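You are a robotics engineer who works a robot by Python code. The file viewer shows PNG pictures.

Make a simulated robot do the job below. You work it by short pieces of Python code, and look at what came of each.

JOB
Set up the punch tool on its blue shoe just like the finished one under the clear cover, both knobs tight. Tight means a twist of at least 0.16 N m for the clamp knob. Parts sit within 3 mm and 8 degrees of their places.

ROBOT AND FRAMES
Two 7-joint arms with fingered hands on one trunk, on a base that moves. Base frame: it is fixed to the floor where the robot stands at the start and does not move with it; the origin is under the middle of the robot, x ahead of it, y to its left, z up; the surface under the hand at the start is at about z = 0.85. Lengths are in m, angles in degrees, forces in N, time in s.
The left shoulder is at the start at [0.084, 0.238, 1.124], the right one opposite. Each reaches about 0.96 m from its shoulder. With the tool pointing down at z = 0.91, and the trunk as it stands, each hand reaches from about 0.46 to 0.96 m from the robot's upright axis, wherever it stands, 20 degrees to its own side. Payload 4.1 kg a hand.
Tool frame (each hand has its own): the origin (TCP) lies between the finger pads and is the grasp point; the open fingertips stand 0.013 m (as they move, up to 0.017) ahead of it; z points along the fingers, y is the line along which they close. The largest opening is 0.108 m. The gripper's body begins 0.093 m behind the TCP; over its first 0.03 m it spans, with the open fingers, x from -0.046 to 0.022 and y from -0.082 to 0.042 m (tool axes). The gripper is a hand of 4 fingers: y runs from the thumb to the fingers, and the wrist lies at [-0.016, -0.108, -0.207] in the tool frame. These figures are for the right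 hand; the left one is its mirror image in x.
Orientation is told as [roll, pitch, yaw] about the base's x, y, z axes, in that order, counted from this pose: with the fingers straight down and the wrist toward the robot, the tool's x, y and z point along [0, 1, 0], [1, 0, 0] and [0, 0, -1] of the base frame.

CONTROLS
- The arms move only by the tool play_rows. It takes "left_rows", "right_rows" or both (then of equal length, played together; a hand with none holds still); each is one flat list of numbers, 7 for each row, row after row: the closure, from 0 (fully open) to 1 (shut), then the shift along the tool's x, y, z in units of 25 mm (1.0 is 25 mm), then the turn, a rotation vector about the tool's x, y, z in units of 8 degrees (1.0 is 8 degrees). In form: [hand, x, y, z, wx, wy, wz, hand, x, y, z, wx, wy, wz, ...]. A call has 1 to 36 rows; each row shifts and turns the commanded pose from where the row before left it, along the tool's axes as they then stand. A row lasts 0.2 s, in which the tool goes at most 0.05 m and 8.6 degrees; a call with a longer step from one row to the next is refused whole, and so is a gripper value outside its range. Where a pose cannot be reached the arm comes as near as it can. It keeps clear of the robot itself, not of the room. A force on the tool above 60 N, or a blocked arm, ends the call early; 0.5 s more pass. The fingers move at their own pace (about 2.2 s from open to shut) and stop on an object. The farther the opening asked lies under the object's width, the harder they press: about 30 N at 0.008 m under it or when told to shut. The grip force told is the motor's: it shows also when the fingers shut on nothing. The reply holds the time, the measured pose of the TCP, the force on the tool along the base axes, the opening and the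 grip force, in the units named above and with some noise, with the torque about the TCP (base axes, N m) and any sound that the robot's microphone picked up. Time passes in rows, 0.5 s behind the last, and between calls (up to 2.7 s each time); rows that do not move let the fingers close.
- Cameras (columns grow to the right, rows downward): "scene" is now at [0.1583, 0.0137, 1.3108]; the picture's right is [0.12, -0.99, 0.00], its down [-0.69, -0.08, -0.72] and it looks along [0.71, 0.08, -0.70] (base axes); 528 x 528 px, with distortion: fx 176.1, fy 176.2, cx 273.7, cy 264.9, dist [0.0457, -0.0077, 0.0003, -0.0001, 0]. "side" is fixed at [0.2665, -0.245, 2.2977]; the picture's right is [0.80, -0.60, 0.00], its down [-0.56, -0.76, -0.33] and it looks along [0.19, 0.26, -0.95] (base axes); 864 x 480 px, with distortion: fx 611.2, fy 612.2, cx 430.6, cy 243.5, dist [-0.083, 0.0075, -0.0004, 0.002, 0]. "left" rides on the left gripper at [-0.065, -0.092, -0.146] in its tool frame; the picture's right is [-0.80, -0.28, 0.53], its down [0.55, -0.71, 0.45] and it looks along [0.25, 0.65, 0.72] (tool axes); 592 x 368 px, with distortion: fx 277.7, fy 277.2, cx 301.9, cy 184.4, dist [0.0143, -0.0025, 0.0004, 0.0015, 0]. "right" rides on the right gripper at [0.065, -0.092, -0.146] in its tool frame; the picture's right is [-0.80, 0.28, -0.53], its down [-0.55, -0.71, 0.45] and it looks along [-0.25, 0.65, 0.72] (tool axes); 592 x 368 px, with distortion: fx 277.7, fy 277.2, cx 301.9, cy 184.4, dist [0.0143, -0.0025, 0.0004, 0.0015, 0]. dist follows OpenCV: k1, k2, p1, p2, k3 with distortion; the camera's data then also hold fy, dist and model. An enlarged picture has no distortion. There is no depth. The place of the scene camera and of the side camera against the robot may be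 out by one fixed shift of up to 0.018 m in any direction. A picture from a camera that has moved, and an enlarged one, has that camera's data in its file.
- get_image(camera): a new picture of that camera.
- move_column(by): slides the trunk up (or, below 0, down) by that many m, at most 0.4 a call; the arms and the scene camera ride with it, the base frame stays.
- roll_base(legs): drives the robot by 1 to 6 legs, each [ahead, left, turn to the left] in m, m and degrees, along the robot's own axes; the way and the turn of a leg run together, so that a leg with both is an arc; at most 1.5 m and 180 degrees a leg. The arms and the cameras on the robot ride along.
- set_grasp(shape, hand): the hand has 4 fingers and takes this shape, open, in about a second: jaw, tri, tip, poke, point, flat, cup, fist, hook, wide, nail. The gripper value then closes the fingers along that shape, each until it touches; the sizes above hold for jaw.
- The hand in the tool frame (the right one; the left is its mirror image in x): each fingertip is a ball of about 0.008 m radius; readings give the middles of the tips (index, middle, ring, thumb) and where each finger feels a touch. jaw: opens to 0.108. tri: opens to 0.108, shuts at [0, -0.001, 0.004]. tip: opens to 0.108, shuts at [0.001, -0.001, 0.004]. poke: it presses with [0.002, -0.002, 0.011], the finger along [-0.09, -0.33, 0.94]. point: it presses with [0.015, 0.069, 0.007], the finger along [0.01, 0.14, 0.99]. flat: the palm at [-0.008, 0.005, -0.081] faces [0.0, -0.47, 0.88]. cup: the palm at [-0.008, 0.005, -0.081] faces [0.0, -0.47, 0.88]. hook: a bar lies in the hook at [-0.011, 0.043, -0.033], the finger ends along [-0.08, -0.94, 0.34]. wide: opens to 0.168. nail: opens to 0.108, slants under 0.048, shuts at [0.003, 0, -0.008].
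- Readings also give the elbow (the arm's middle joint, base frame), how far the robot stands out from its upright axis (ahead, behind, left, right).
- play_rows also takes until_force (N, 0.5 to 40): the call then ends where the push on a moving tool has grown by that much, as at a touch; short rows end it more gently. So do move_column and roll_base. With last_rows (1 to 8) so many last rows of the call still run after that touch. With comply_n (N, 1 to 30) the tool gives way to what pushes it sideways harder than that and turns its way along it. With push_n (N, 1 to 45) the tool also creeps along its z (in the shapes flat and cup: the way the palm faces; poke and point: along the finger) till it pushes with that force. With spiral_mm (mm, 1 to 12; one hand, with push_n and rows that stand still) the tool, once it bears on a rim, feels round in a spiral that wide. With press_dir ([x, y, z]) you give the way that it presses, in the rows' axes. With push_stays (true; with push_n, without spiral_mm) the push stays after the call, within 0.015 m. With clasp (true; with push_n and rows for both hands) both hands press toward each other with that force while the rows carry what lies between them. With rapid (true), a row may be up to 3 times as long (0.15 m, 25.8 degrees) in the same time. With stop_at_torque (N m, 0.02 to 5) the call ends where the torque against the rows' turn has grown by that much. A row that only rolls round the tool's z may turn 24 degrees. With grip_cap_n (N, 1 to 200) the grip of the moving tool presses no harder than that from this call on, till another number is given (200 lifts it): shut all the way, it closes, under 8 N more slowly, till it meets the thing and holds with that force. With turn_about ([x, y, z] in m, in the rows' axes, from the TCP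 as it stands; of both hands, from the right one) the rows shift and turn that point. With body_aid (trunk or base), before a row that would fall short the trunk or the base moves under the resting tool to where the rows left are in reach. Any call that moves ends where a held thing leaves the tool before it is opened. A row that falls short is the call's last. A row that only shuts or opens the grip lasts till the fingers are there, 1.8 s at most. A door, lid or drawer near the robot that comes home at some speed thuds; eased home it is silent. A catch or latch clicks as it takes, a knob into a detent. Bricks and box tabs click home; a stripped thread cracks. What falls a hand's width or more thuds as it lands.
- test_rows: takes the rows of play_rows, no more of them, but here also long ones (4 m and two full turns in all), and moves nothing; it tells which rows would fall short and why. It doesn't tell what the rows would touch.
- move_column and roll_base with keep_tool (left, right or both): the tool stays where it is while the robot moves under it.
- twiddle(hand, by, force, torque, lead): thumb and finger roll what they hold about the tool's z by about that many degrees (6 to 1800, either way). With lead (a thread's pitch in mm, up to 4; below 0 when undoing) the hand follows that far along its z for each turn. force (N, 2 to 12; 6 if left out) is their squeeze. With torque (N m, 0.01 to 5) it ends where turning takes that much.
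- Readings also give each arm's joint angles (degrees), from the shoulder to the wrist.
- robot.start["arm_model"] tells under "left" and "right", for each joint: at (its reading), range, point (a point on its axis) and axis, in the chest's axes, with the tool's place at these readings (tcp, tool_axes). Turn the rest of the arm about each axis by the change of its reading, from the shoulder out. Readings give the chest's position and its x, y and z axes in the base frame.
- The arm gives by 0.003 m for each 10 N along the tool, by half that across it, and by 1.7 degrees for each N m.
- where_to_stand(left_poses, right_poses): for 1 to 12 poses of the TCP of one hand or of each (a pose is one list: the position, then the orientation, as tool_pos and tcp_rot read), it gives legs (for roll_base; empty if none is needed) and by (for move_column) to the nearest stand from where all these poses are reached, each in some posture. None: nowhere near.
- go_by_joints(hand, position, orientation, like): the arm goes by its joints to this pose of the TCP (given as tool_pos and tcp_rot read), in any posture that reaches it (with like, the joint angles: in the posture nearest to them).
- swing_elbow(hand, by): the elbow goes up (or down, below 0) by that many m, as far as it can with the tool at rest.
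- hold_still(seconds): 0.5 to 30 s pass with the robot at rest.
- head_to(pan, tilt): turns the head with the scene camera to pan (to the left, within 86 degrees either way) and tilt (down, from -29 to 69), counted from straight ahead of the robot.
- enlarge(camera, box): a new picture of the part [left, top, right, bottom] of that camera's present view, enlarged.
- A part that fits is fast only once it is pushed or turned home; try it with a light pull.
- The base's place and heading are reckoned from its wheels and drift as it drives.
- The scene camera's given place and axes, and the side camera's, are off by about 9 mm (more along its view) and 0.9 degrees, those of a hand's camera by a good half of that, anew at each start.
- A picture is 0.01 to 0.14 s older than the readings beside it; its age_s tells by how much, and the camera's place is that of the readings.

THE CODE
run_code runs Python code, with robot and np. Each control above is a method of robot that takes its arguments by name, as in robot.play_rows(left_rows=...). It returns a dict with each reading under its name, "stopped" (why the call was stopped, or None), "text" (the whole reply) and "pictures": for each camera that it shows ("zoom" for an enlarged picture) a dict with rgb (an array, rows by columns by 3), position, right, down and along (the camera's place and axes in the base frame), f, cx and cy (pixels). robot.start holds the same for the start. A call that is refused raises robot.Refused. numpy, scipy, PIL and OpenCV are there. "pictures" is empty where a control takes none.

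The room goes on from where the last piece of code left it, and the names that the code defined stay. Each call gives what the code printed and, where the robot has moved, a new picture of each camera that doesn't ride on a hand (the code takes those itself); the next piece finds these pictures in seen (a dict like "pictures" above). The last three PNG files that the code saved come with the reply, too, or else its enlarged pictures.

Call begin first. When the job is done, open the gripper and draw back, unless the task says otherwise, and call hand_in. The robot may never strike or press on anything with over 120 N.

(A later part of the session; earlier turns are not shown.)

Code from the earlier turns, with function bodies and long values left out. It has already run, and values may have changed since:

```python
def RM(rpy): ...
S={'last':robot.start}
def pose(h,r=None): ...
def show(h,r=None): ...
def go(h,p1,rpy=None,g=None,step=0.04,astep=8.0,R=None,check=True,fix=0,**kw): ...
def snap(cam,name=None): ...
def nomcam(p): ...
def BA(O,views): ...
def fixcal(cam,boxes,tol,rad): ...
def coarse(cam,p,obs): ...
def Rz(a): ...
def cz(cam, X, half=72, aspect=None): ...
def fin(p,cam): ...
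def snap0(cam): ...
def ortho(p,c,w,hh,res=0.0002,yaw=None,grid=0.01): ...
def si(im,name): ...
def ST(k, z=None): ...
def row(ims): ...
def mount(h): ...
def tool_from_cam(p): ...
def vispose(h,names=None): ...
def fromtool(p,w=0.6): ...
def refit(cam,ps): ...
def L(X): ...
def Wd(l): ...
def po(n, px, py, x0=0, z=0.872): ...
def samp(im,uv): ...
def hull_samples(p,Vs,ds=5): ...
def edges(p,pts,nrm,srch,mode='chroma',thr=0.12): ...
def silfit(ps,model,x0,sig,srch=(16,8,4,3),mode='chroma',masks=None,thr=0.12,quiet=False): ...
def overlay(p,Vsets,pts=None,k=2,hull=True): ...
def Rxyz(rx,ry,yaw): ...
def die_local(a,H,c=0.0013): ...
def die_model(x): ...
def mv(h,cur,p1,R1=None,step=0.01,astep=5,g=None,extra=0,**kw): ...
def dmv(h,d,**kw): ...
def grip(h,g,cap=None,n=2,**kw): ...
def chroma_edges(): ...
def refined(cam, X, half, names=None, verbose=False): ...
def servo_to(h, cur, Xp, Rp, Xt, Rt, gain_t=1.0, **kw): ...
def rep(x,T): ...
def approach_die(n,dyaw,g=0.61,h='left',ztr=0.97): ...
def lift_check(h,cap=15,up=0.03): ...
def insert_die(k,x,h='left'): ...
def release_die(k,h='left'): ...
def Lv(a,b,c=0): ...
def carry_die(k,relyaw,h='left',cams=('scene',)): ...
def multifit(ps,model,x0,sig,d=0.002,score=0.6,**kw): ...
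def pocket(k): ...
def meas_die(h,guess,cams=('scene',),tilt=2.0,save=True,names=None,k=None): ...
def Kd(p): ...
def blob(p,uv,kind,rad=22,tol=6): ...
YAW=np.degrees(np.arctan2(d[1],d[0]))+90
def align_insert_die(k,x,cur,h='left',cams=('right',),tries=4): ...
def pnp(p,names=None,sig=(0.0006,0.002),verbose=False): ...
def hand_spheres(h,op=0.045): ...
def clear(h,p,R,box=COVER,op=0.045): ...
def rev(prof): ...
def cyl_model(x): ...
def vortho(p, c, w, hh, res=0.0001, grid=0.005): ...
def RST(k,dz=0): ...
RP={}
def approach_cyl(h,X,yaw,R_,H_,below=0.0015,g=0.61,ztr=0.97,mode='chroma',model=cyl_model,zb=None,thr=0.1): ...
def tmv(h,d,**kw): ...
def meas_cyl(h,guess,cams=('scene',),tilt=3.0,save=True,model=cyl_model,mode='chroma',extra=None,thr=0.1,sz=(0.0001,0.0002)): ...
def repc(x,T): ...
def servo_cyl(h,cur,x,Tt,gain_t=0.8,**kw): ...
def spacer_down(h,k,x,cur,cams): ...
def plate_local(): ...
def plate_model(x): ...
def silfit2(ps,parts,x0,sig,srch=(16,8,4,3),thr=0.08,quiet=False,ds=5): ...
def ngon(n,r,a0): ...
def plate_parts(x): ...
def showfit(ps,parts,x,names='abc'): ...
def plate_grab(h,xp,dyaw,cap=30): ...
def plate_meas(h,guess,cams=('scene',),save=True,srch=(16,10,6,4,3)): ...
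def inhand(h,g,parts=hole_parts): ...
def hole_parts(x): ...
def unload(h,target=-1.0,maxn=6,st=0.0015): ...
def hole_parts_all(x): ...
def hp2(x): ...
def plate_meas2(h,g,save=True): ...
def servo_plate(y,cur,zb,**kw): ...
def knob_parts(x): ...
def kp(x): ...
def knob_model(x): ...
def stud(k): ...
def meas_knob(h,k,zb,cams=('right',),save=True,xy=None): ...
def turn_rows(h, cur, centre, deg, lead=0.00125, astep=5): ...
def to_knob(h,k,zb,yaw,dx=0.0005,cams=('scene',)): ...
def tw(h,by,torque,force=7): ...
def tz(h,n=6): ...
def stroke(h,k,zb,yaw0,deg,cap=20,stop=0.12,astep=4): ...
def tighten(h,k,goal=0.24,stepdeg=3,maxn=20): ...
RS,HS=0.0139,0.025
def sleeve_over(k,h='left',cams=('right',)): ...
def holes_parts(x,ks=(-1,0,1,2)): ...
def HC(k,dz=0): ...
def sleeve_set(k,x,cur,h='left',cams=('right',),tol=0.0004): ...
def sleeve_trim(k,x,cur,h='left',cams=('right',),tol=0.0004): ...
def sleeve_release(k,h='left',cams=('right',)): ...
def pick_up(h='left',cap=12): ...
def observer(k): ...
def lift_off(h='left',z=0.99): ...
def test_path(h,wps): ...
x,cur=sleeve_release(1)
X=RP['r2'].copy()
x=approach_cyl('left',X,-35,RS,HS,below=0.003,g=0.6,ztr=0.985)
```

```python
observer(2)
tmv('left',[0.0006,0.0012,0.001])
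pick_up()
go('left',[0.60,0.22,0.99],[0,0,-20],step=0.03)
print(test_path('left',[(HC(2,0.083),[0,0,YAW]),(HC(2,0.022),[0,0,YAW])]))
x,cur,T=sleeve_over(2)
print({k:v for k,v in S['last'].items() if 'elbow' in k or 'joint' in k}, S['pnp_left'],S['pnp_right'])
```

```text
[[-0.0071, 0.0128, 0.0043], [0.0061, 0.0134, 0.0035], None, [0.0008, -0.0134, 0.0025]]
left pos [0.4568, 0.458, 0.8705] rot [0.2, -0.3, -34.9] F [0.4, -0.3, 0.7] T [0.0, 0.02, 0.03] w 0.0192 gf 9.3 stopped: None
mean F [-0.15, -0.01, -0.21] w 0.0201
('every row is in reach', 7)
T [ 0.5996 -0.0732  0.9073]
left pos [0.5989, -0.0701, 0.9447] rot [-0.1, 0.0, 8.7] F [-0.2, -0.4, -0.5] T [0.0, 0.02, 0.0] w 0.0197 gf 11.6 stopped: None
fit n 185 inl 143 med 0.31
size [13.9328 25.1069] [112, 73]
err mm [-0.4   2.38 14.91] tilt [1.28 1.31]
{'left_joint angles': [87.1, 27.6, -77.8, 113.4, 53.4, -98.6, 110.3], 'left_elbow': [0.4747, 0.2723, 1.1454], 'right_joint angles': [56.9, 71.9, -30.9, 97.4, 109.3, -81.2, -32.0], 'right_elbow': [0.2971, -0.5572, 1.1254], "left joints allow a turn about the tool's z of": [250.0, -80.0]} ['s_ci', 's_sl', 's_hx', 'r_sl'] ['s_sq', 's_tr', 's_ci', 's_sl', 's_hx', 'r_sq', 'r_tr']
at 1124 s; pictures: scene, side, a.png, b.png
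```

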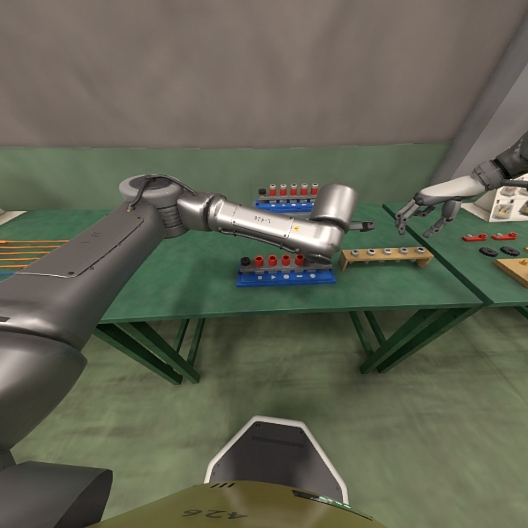

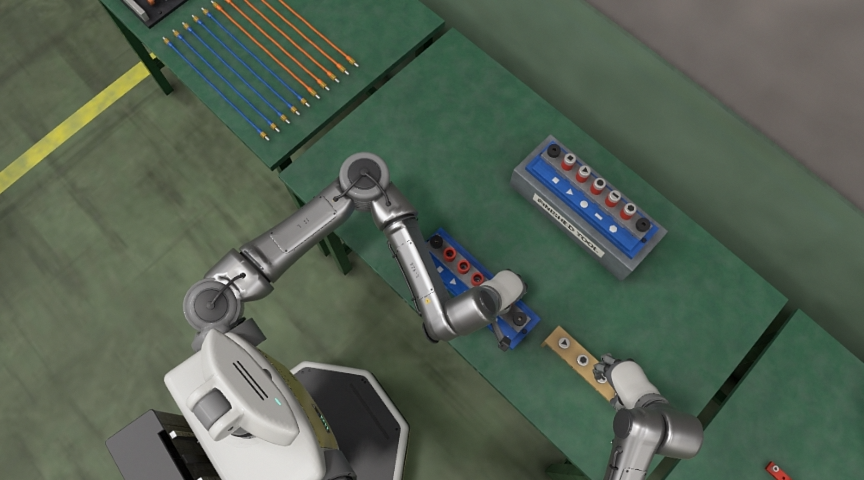

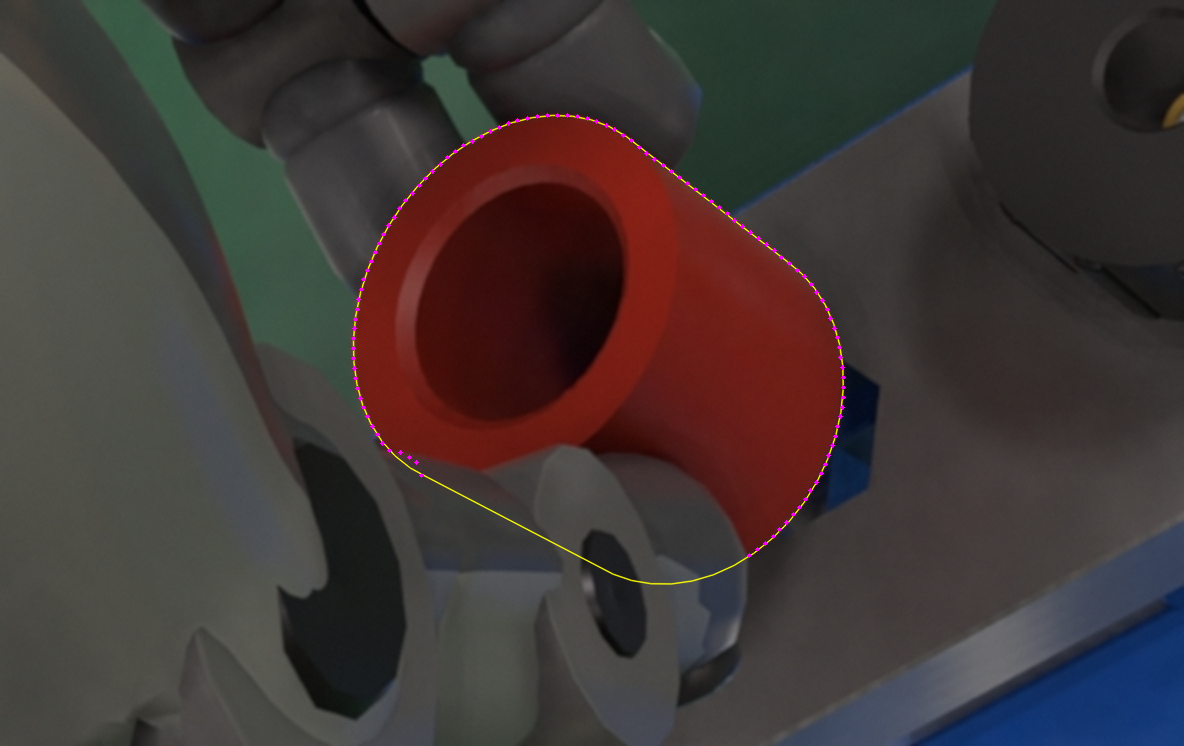

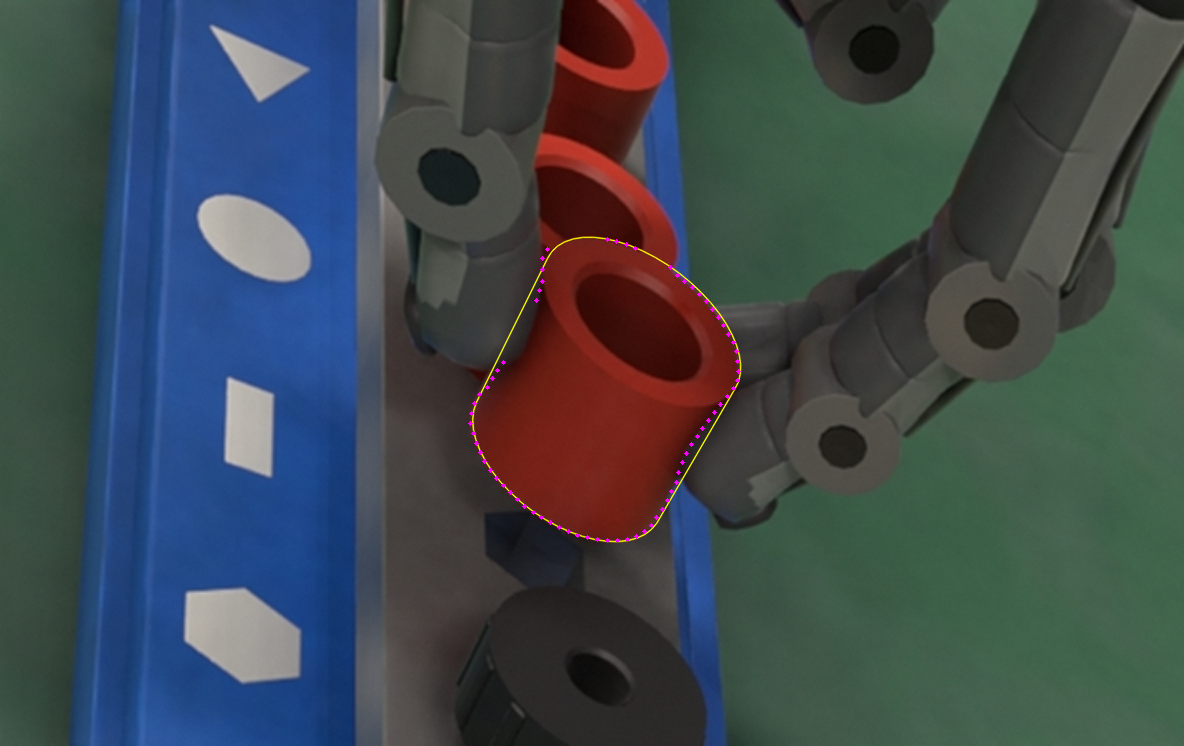

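```python
x,cur=sleeve_set(2,x,cur)
x,cur=sleeve_trim(2,x,cur,tol=0.0005)
x,cur=sleeve_release(2)
```

```text
fit n 187 inl 159 med 0.19
size [13.9119 24.8253] [113, 74]
err mm [0.47 0.19 4.74] tilt [0.51 0.78]
fit n 184 inl 148 med 0.22
size [13.9064 24.7818] [113, 71]
err mm [-0.23 -0.25  3.02] tilt [-0.18  0.58]
stopped in row 5 (left hand): the force on the tool changed by as much as was asked; the commanded pose now lies on the row's line, as far along as the tool got
left pos [0.5988, -0.0722, 0.9301] rot [-1.2, -1.1, 8.8] F [-0.5, -0.7, 1.9] T [0.05, 0.01, 0.01] w 0.0189 gf 12.1 stopped: stopped in row 5 (left hand): the force on the tool changed by as much as was asked; the commanded pose now lies on the row's line, as far along as the tool got
fit n 179 inl 146 med 0.24
size [13.9059 24.7847] [113, 66]
err mm [-0.38  0.05  0.45] tilt [ 0.29 -0.35]
left pos [0.5989, -0.0723, 0.9297] rot [-1.2, -1.1, 8.8] F [-0.5, 0.4, 0.0] T [0.03, 0.02, 0.01] w 0.0415 gf 0.0 stopped: None
fit n 219 inl 208 med 0.22
size [13.8939 24.6551] [148, 71]
err mm [-0.67 -0.01  0.59] tilt [0. 0.]
at 1129 s; pictures: scene, side, a.png, b.png
```

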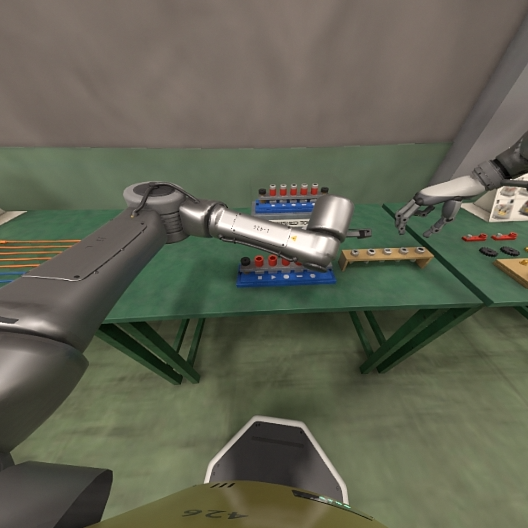

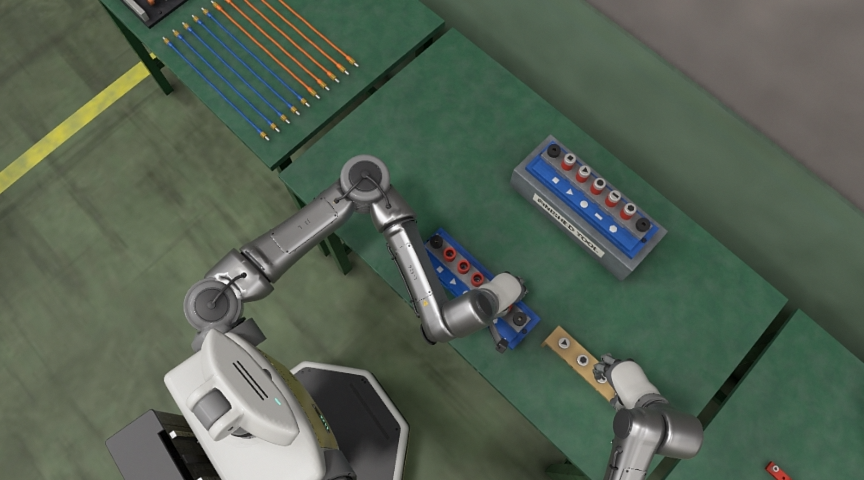

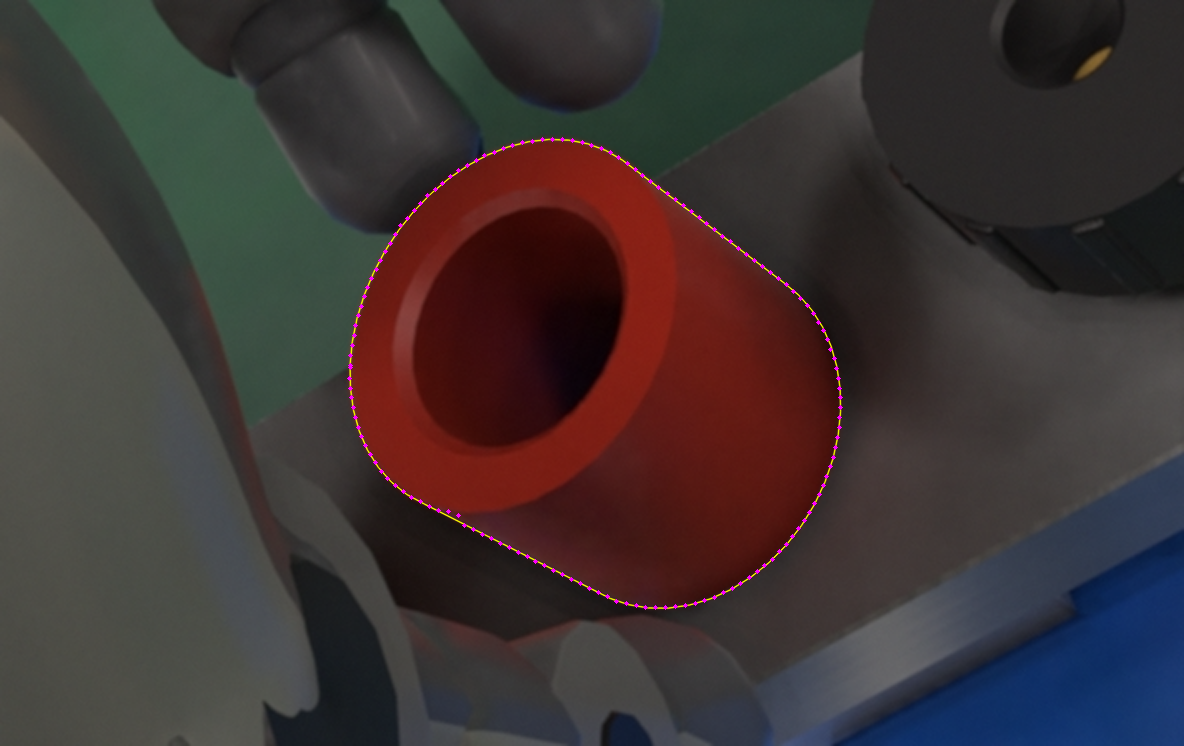

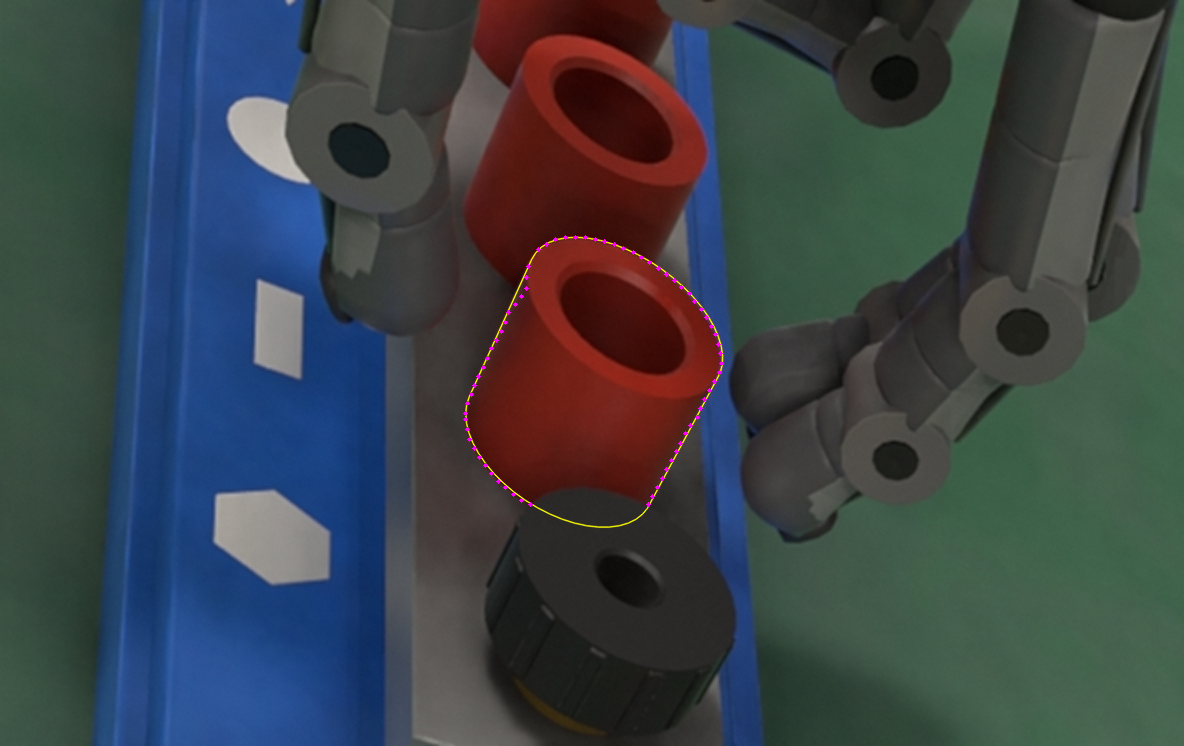

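```python
lift_off()
go('left',Wd([0.0,0.24,0])*[1,1,0]+[0,0,1.02],[0,0,-53],step=0.03); show('left')
print(L(pose('right')[0]))
print(test_path('right',[([0.66,-0.30,1.02],[0,0,YAW]),([0.655,-0.215,0.96],[0,0,YAW])]))
for yaw in (0,YAW,30,50,70):
    print(yaw,test_path('right',[([0.68,-0.445,1.0],[0,0,yaw]),([0.68,-0.445,0.92],[0,0,yaw])]), test_path('right',[(HC(-2,0.1),[0,0,yaw]),(HC(-2,0.035),[0,0,yaw])]))
```

```text
left pos [0.5542, 0.2533, 1.0201] rot [0.3, -0.5, -53.2] F [0.3, 0.2, 0.0] T [0.02, -0.01, 0.01] w 0.0419 gf 0.1 stopped: None
[-0.0044 -0.3612  1.0199]
('every row is in reach', 8)
0 ('every row is in reach', 8) ('every row is in reach', 10)
8.546861709211043 ('every row is in reach', 8) ('every row is in reach', 10)
30 ('every row is in reach', 6) ('every row is in reach', 10)
50 ('every row is in reach', 4) ('every row is in reach', 10)
70 ('every row is in reach', 4) ('every row is in reach', 10)
at 1134 s; pictures: scene, side
```

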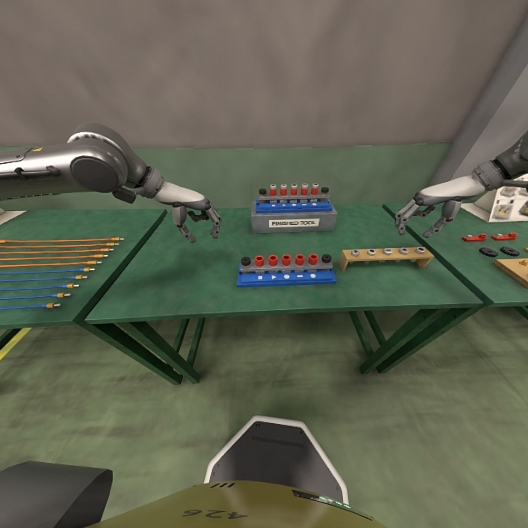

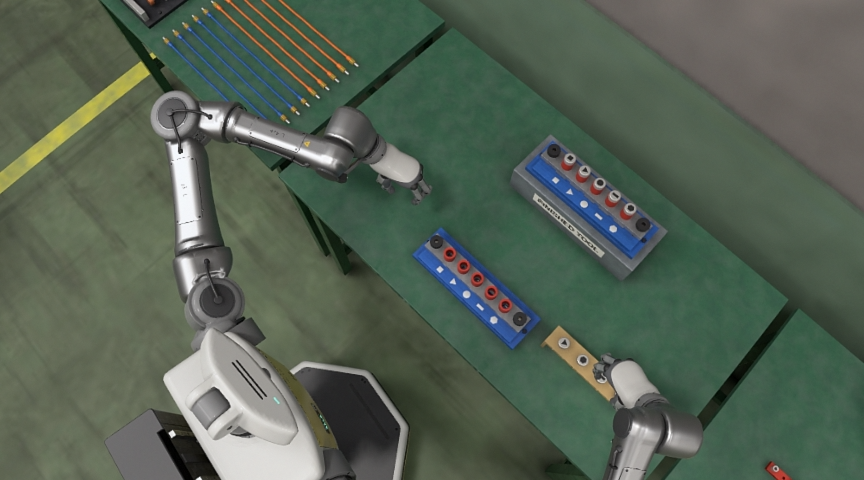

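```python
go('right',[0.645,-0.27,1.0],[0,0,YAW],step=0.03); show('right')
print({k:v for k,v in S['last'].items() if 'elbow' in k or 'joint' in k})
p=snap('right'); si(p['rgb'],'a.png')
pz=cz('right',Wd([0.028,-0.35,0.921]),200); si(pz['rgb'],'b.png')
```

```text
right pos [0.6444, -0.2693, 1.0015] rot [0.2, 0.0, 8.6] F [-0.4, 1.6, -0.5] T [-0.01, -0.03, 0.01] w 0.0432 gf 0.0 stopped: None
{'left_joint angles': [71.3, 87.4, -56.4, 128.3, 100.1, -54.6, 6.4], 'left_elbow': [0.2399, 0.5787, 1.2065], 'right_joint angles': [57.4, 68.5, -41.6, 121.8, 62.0, -80.8, 53.7], 'right_elbow': [0.3145, -0.5426, 1.0991], "right joints allow a turn about the tool's z of": [160.0, -210.0]}
at 1136 s; pictures: scene, side, a.png, b.png
```

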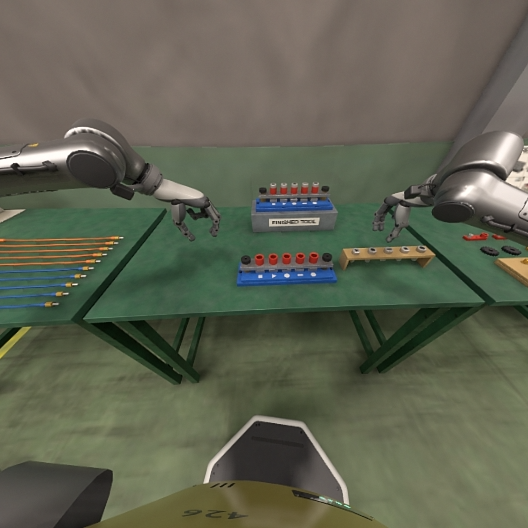

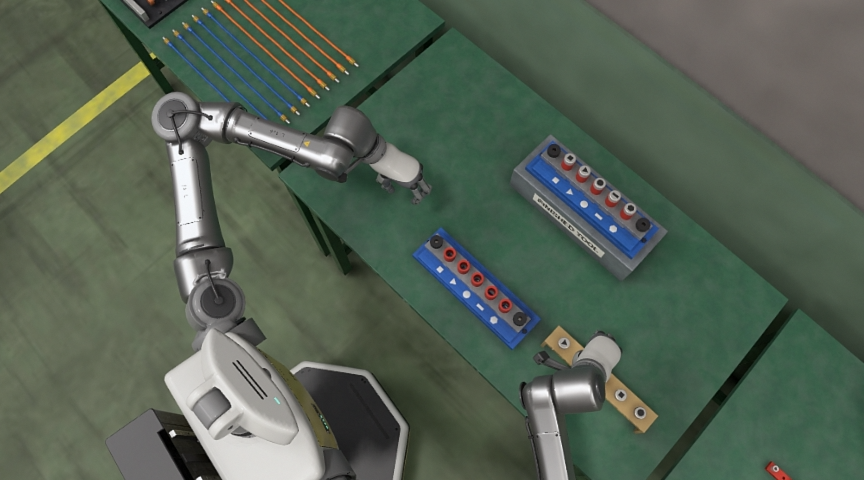

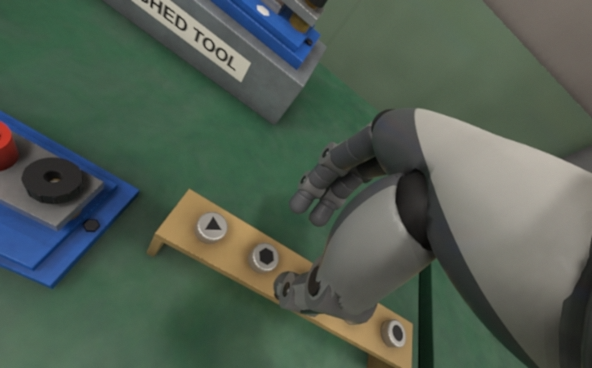

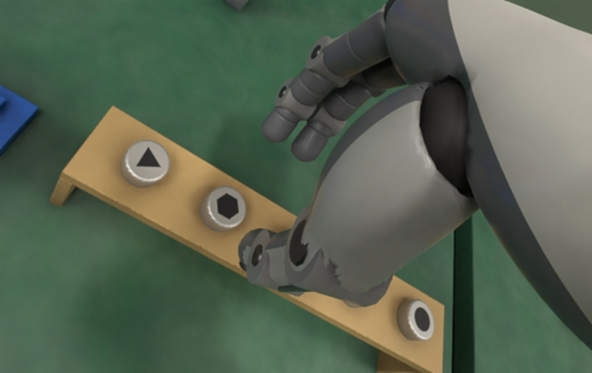

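```python
pA=cz('right',Wd([0.028,-0.265,0.921]),100)
go('right',[0.69,-0.46,1.0],[0,0,YAW],step=0.03); show('right')
pB=cz('right',Wd([0.028,-0.265,0.921]),110); pC=cz('right',Wd([0.028,-0.40,0.921]),130)
im=np.vstack([ortho(pA,Wd([0.028,-0.35,0.921]),0.30,0.06,res=0.0002),ortho(pB,Wd([0.028,-0.35,0.921]),0.30,0.06,res=0.0002),ortho(pC,Wd([0.028,-0.35,0.921]),0.30,0.06,res=0.0002)])
si(im,'a.png'); si(snap('right')['rgb'],'b.png')
```

```text
right pos [0.6879, -0.4606, 0.9995] rot [0.0, 0.0, 8.5] F [-0.1, -0.2, 0.7] T [0.03, 0.02, -0.01] w 0.0432 gf 0.1 stopped: None
at 1138 s; pictures: scene, side, a.png, b.png
```

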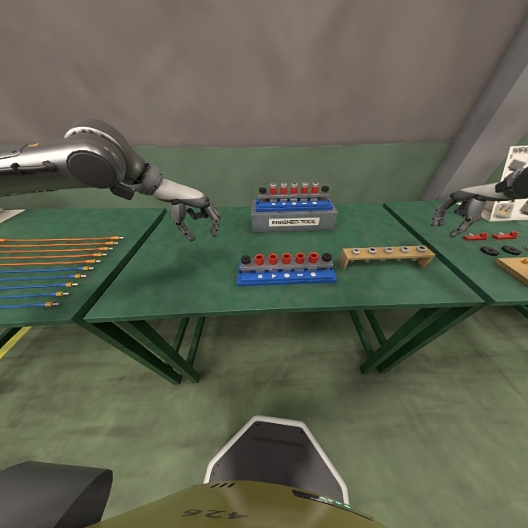

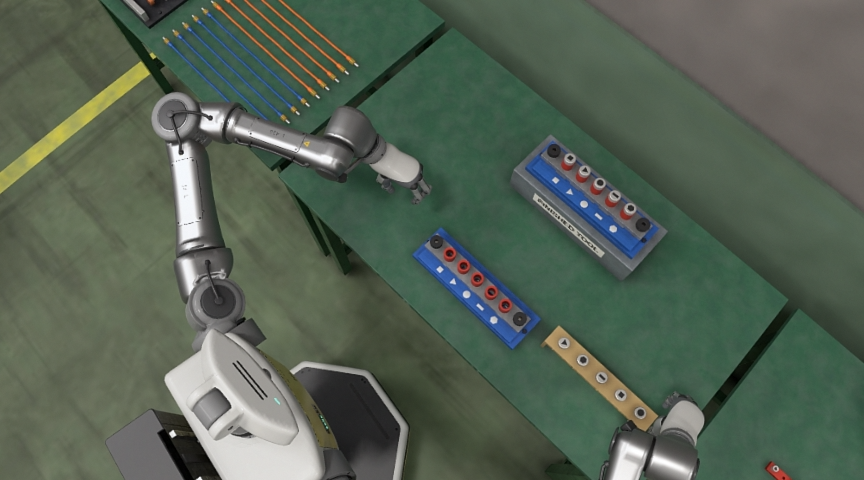

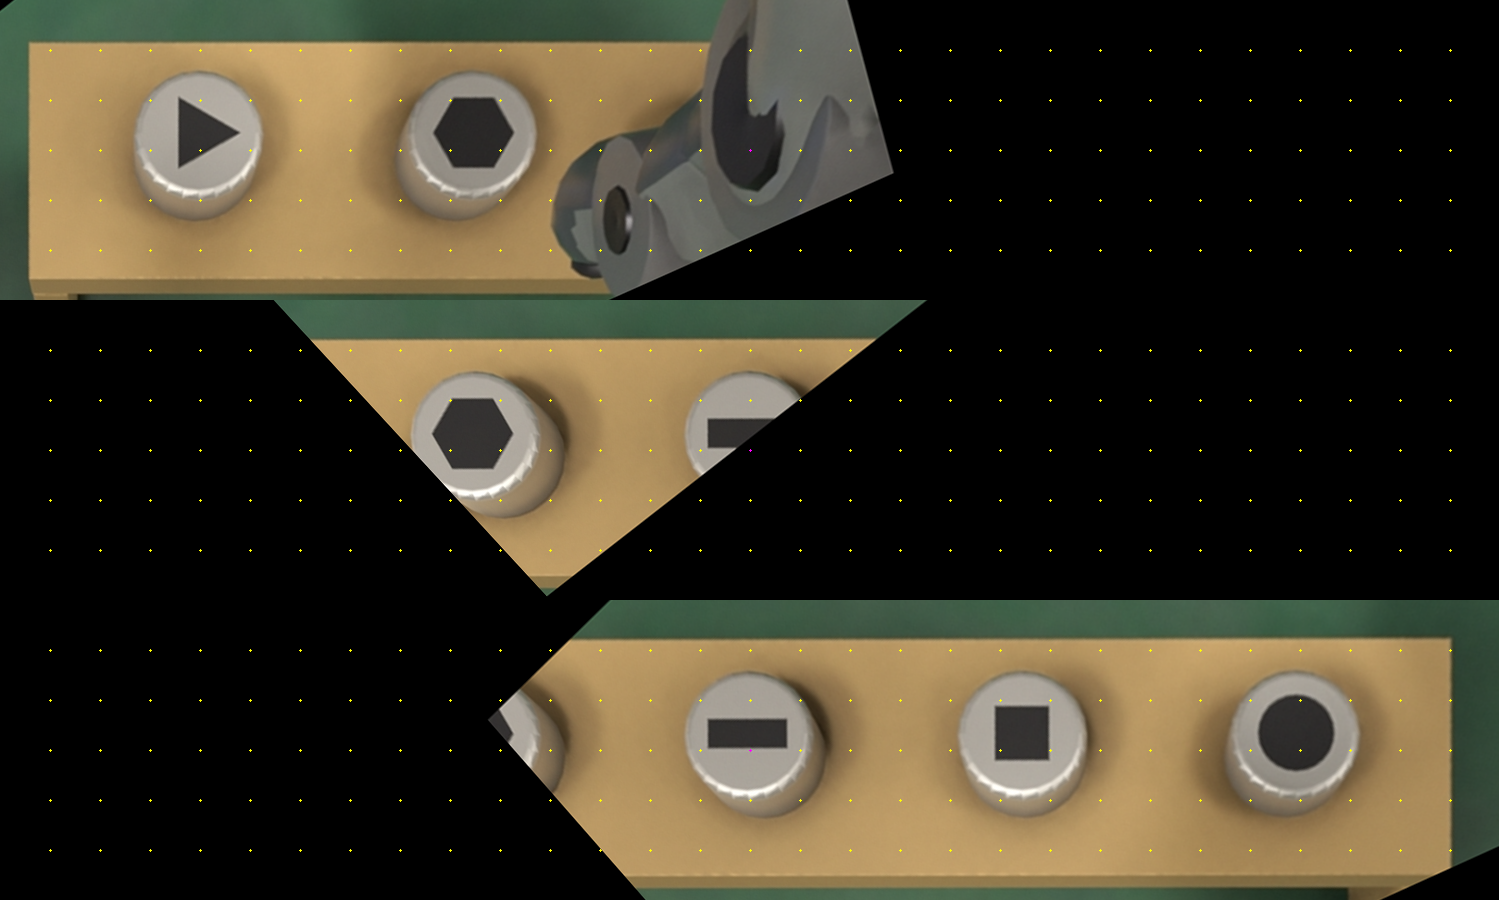

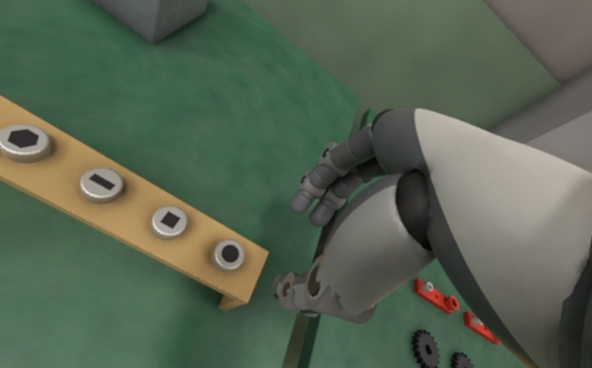

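```python
def edges(p,pts,nrm,srch,mode='chroma',thr=0.12):
    im=p['rgb'].astype(np.float32); s=np.arange(-srch-5,srch+5.01,0.5)
    tan=np.c_[-nrm[:,1],nrm[:,0]]
    prof=np.mean([samp(im,pts[:,None]+s[None,:,None]*nrm[:,None]+k*tan[:,None]) for k in(-1.5,0,1.5)],0)
    sm=prof.sum(-1)+9
    if mode=='chroma': f=(prof[...,0]+3)/sm*3
    elif mode=='dark': f=-prof.mean(-1)/100
    elif mode=='bright': f=prof.mean(-1)/100
    elif mode=='grey': f=-(prof.max(-1)-prof.min(-1))/sm*3     # inside less coloured than outside
    elif mode=='notgreen': f=-(prof[...,1]-prof[...,0])/sm*3
    elif mode=='any': f=prof[...,0]*0
    g=np.full(f.shape,-9.); g[:,4:-4]=f[:,:-8]-f[:,8:]
    if mode=='any': g[:,4:-4]=np.linalg.norm(prof[:,:-8]-prof[:,8:],axis=-1)/170
    g[:,:10]=-9;g[:,-10:]=-9; g=np.nan_to_num(g,nan=-9)
    k=g.argmax(1); ok=g.max(1)>thr; off=np.zeros(len(pts))
    for i in np.where(ok)[0]:
        seg=prof[i,k[i]-7:k[i]+8]; ci,co=seg[:2].mean(0),seg[-2:].mean(0); d=ci-co
        if not np.isfinite(seg).all() or d@d<100: ok[i]=False; continue
        al=np.clip((seg-co)@d/(d@d),-0.1,1.1); off[i]=s[k[i]-7]-0.25+al.sum()*0.5
    return off,ok
def rect(a,b): return np.array([[a,b],[-a,b],[-a,-b],[a,-b]])
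SYM={-2:rect(.0054,.0054),-1:ngon(3,.0082,-90),0:ngon(48,.0075,0),1:rect(.0029,.008),2:ngon(6,.00805,90)}
HR,HH,HCH=0.013,0.012,0.0015
def head_local(R=None,H=None):
    R=HR if R is None else R; H=HH if H is None else H
    return rev([(R,-H),(R,-HCH),(R-HCH,0)])
def hparts(k):
    def f(x): # x,y,z,yaw,rx,ry,scale,R,H
        Rm=Rxyz(x[4],x[5],0)@Rz(x[3])
        return [(np.c_[SYM[k]*x[6],np.zeros(len(SYM[k]))]@Rm.T+x[:3],'dark'),(head_local(x[7],x[8])@Rm.T+x[:3],'grey')]
    return f
PY={-1:-0.2398,2:-0.2946,1:-0.3495,-2:-0.4044,0:-0.4592}
PP={}
for k,ps_ in [(2,[pA,pB]),(-1,[pA]),(1,[pC]),(-2,[pC]),(0,[pC])]:
    g=np.r_[Wd([0.0314,PY[k],0.921]),YAW,0,0,1,HR,HH]
    y=silfit2(ps_,hparts(k),g,[.002,.002,.002 if k==2 else 0,3 if k else 0,0,0,.05,.001,.002],srch=(6,4,3),ds=3)
    PP[k]=y; print(k,L(y[:3]),round(y[3]-YAW,2),y[6].round(3),y[7:]*1000)
    if k==2: showfit(ps_,hparts(k),y)
```

```text
fit n [146, 184] inl 276 med 0.29
2 [ 0.0313 -0.2947  0.9214] 0.26 1.006 [12.819 12.656]
fit n [149] inl 138 med 0.21
-1 [ 0.0316 -0.2398  0.921 ] 0.0 1.006 [12.6829 13.2618]
fit n [144] inl 135 med 0.2
1 [ 0.0314 -0.3495  0.921 ] 0.16 0.994 [12.6978 13.3801]
fit n [129] inl 120 med 0.11
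-2 [ 0.0315 -0.4044  0.921 ] 0.17 0.998 [12.5734 13.9067]
fit n [121] inl 106 med 0.18
0 [ 0.0315 -0.4593  0.921 ] 0.0 1.009 [12.5665 12.3182]
at 1138 s; pictures: a.png, b.png
```

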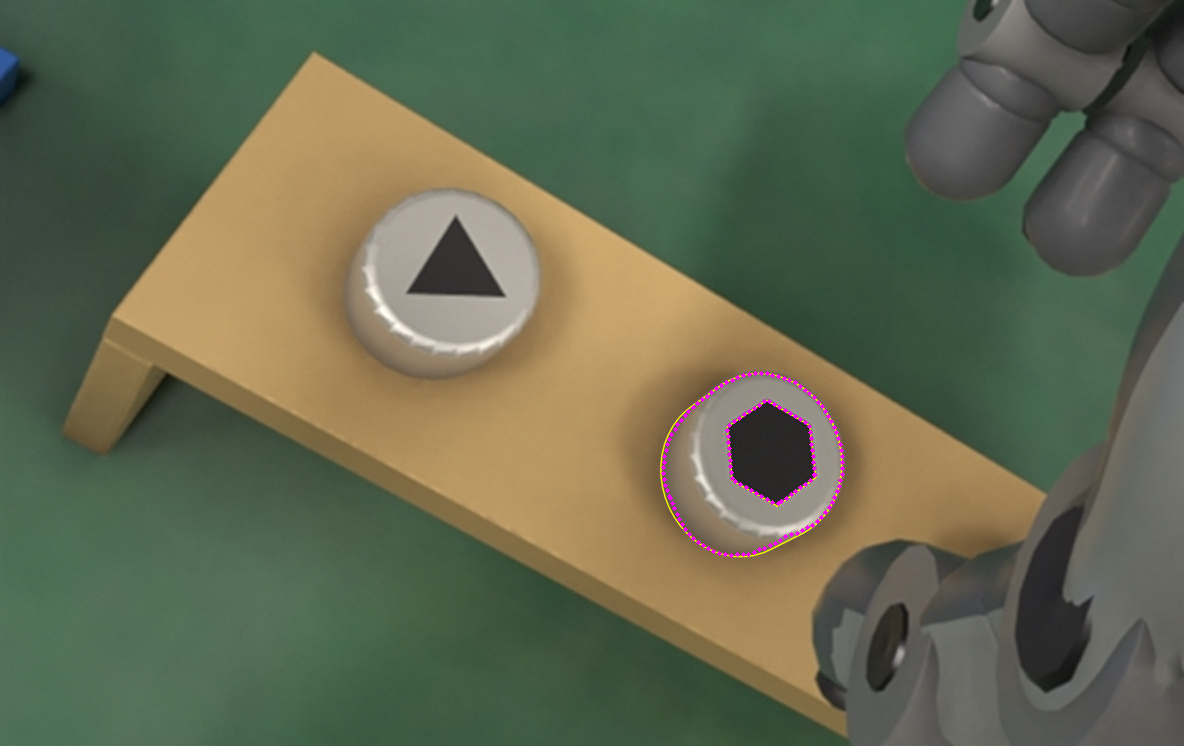

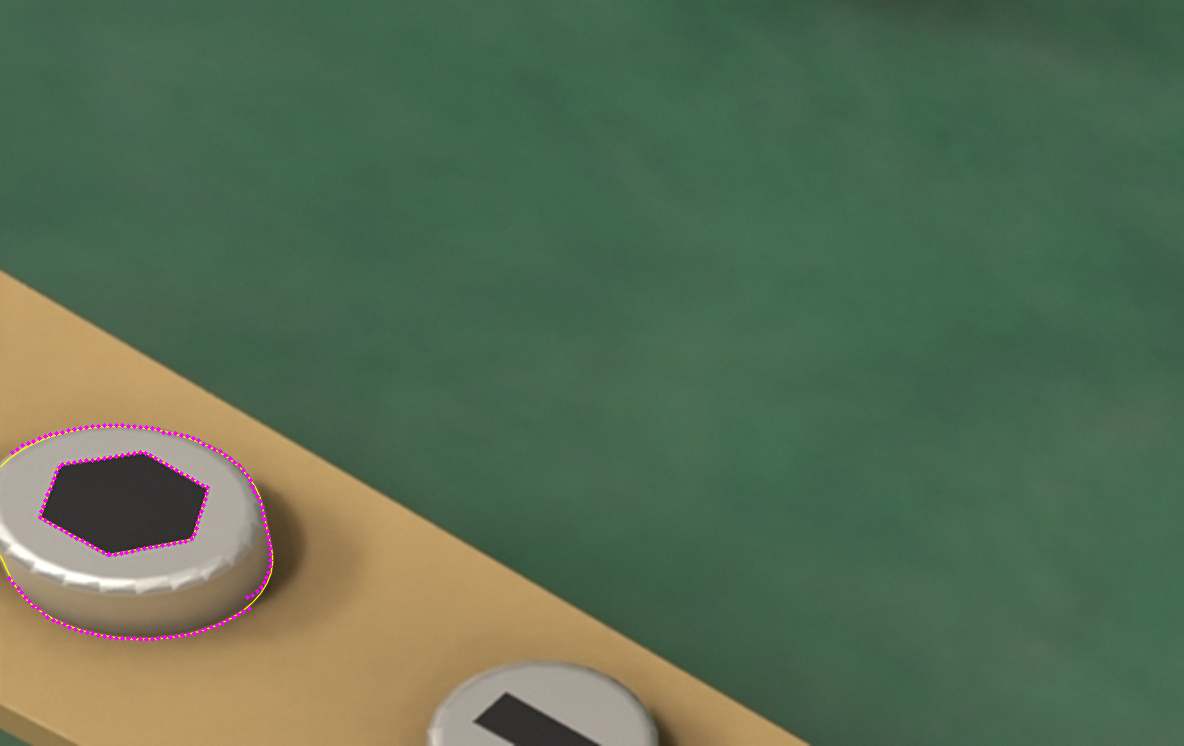

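```python
HR,HH=0.0128,0.0123
def meas_head(k,g,h='right',free_z=False,tilt=0,save=True):
    p=cz(h,g[:3]-[0,0,0.004],60)
    sg=[.003,.003,.002 if free_z else 0.0004,3 if k else 0,tilt,tilt,0,0,0]
    g=np.array(g,float); g[6:]=1.003,HR,HH
    y=silfit2([p],lambda x:hparts(k)(x)[:1],g,[.003,.003,0,3 if k else 0,0,0,0,0,0],srch=(24,12,6),ds=4,quiet=True)
    y=silfit2([p],hparts(k),y,sg,srch=(6,4,3),ds=4)
    cur=tool_from_cam(p)
    print('top in tool',(cur[1].T@(y[:3]-cur[0])*1000).round(2),'yaw',round(y[3]-YAW,2),'tilt',y[4:6].round(2))
    if save: showfit([p],hparts(k),y)
    return y,cur
def approach_punch(k,h='right',yaw=None):
    yaw=YAW if yaw is None else yaw
    X=PP[k][:3]
    go(h,[X[0],X[1],1.0],[0,0,yaw],g=0.69,step=0.035)
    go(h,X+[0,0,0.026],[0,0,yaw],step=0.012,until_force=6)
    y,cur=meas_head(k,PP[k])
    if np.linalg.norm(y[:2]-X[:2])>0.006: raise RuntimeError('poor fit')
    mv(h,cur,y[:3]+[0,0,0.014],RM([0,0,yaw]),step=0.004,until_force=4)
    y,cur=meas_head(k,y)
    r=mv(h,cur,y[:3]+[0,0,0.005],RM([0,0,yaw]),step=0.003,until_force=4); print(r['stopped'])
    y,cur=meas_head(k,y)
    r=mv(h,cur,y[:3]+[0,0,-0.003],RM([0,0,yaw]),step=0.001,until_force=2.5); print(r['stopped']); show(h)
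    y,cur=meas_head(k,y)
    return y,cur
y,cur=approach_punch(0)
print(S['last']['text'][:1500])
```

```text
fit n [191] inl 138 med 0.66
top in tool [-0.26 -1.07 28.46] yaw 0.0 tilt [0. 0.]
fit n [203] inl 140 med 0.66
top in tool [-1.17  0.62 13.11] yaw 0.0 tilt [0. 0.]
None
fit n [212] inl 135 med 0.71
top in tool [ 0.05 -0.57  5.32] yaw 0.0 tilt [0. 0.]
stopped in row 7 (right hand): the force on the tool changed by as much as was asked; the commanded pose now lies on the row's line, as far along as the tool got
right pos [0.6861, -0.4362, 0.9221] rot [-0.1, 0.0, 8.2] F [0.4, 0.0, 1.0] T [-0.01, -0.04, 0.04] w 0.0306 gf 0.0 stopped: stopped in row 7 (right hand): the force on the tool changed by as much as was asked; the commanded pose now lies on the row's line, as far along as the tool got
fit n [220] inl 137 med 0.71
top in tool [ 0.1  -0.15  2.13] yaw 0.0 tilt [0. 0.]
clock: 1145.8
left_tool_pos: [0.5543, 0.2532, 1.021]
left_tcp_rot: [0.2, -0.2, -53.3]
left_contact_force: [0.3, 0.1, 0.2]
left_ft_torque: [0.03, 0.01, -0.01]
left_gripper_width: 0.0419
left_gripper_force: 0.1
left_shape: tri
left_fingertips: [[-0.0092, 0.0283, 0.0042], [0.0097, 0.0277, 0.004], [0.0277, -0.0087, -0.0602], [0.0017, -0.0289, 0.0028]]
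left_joint angles: [71.6, 87.4, -56.6, 128.2, 100.2, -54.6, 6.3]
left_elbow: [0.2441, 0.5784, 1.2077]
right_tool_pos: [0.6861, -0.4362, 0.9221]
right_tcp_rot: [-0.1, 0.0, 8.2]
right_contact_force: [0.4, 0.0, 1.0]
right_ft_torque: [-0.01, -0.04, 0.04]
right_gripper_width: 0.0306
right_gripper_force: 0.0
right_shape: tri
right_fingertips: [[0.0091, 0.0248, 0.0051], [-0.0092, 0.024, 0.0037], [-0.0269, -0.008, -0.059], [-0.0024, -0.0253, 0.0023]]
right_touch: [-, [-0.0127, 0.0217, 0.0132], -, -]
right_joint angles: [45.8, 76.4, -40.9, 103.8, 67.4, -60.9, 31.1]
right_elbow: [0.2551, -0.5805, 1.0941]
right joints allow a turn about the tool's z of: [160.0, -110.0]
trunk travel left (down, up): [-0.626, 0.314]
robot x, y, heading: [-0.0027, 0.0012, -0.1]
stands out: [0.753, 0.289, 0.654, 0.655]
chest position: [0.0043, 0.0002, 1.1186]
chest axes: [[1.0, 0.0, -0.0035], [0.0, 1.0, 0.0001], [0.0035, -0.0001, 1.0]]
head pan, tilt: [6.8, 44.1]
stopped in row 7 (right hand): the force on the tool changed by as much as was asked; the commanded pose now lies on the row's line, as far along as the tool got
at 1146 s; pictures: scene, side, a.png
```

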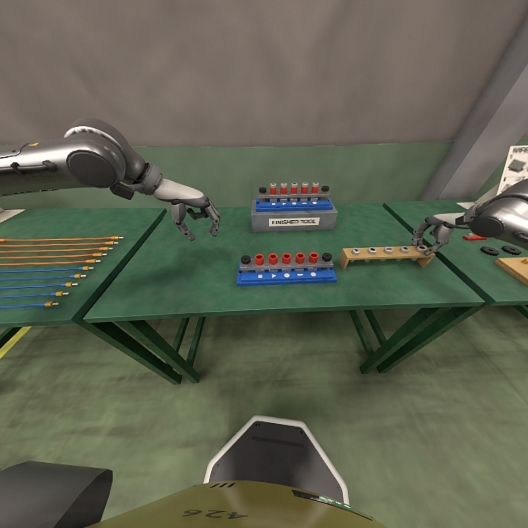

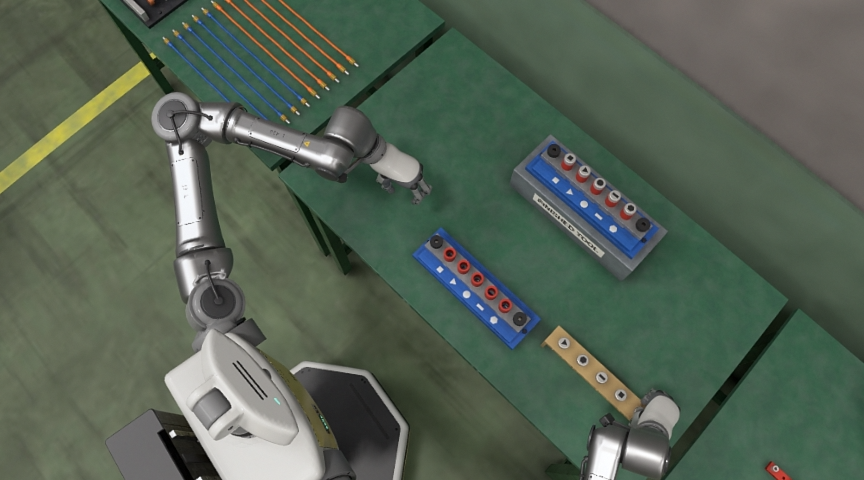

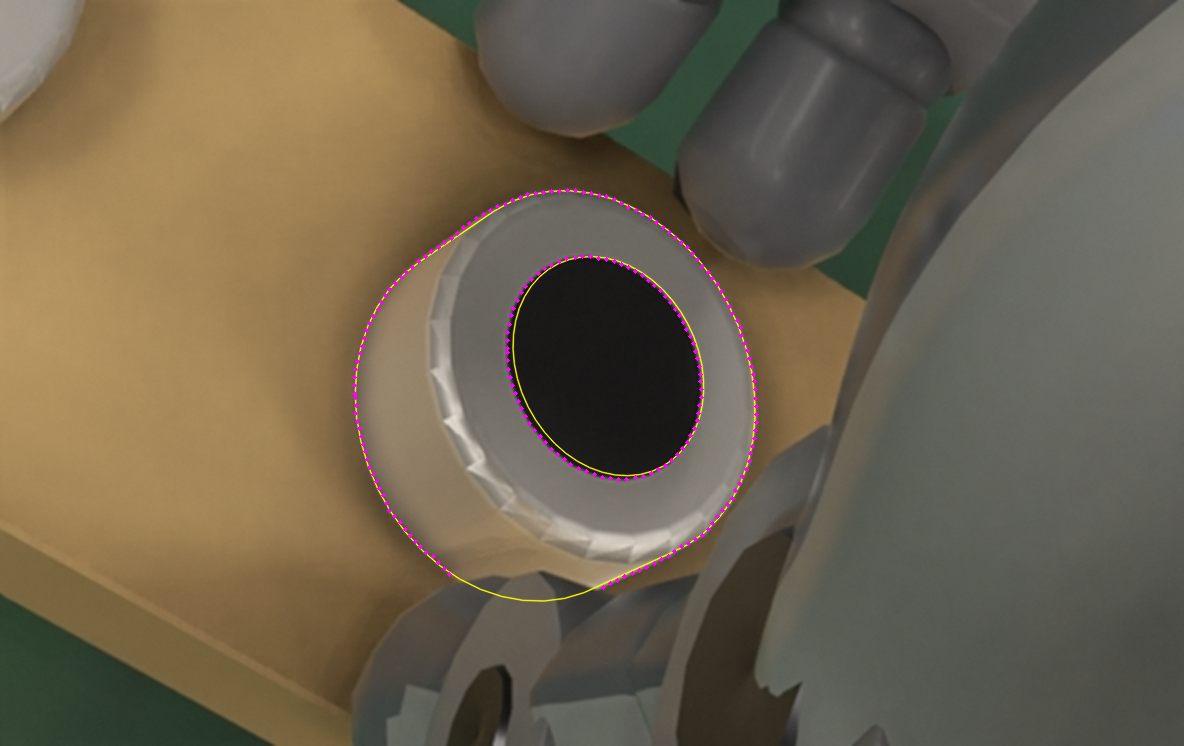

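```python
h='right'
Rg=Rz(YAW)@RM([0,-2,0])
mv(h,cur,y[:3]+[0,0,0.003]+Lv(0.001,0,0),Rg,step=0.002)
grip(h,0.73,n=1); show(h)
y,cur=meas_head(0,y)
r=mv(h,cur,y[:3]+[0,0,-0.002]+Lv(0.001,0,0),Rg,step=0.0007,until_force=3); print(r['stopped']); show(h); print(S['last']['right_touch'],S['last']['right_fingertips'])
y,cur=meas_head(0,y)
grip(h,1.0,cap=12); show(h); print(S['last']['right_touch'],S['last']['right_fingertips'])
y,cur=meas_head(0,y)
```

```text
right pos [0.6864, -0.4365, 0.9238] rot [-0.1, -1.9, 8.7] F [-0.1, 0.0, -0.3] T [-0.02, 0.01, 0.0] w 0.0277 gf 0.1 stopped: None
fit n [206] inl 137 med 0.62
top in tool [ 0.37 -0.55  3.46] yaw 0.0 tilt [0. 0.]
stopped in row 5 (right hand): the force on the tool changed by as much as was asked; the commanded pose now lies on the row's line, as far along as the tool got
right pos [0.6861, -0.4367, 0.9236] rot [-0.1, -1.8, 8.7] F [-0.1, -0.3, 0.9] T [-0.01, 0.04, 0.03] w 0.0272 gf 0.1 stopped: stopped in row 5 (right hand): the force on the tool changed by as much as was asked; the commanded pose now lies on the row's line, as far along as the tool got
[None, None, None, [-0.0018, -0.0261, 0.0122]] [[0.0093, 0.022, 0.0048], [-0.0085, 0.0236, 0.0036], [-0.0269, -0.008, -0.059], [-0.0015, -0.0228, 0.0029]]
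fit n [208] inl 134 med 0.61
top in tool [ 0.54 -0.41  3.07] yaw 0.0 tilt [0. 0.]
right pos [0.6866, -0.4366, 0.9236] rot [-0.1, -1.8, 8.7] F [1.7, 0.0, 2.1] T [0.04, 0.04, -0.02] w 0.0168 gf 9.1 stopped: None
[[0.0071, 0.0089, 0.0053], [-0.0064, 0.0095, 0.0038], None, [0.0009, -0.0173, 0.0056]] [[0.0102, 0.0144, 0.0051], [-0.009, 0.0139, 0.0041], [-0.0269, -0.0071, -0.0646], [-0.0004, -0.0212, 0.0027]]
fit n [167] inl 82 med 1.13
top in tool [ 0.3  -1.36  3.55] yaw 0.0 tilt [0. 0.]
at 1150 s; pictures: scene, side, a.png
```

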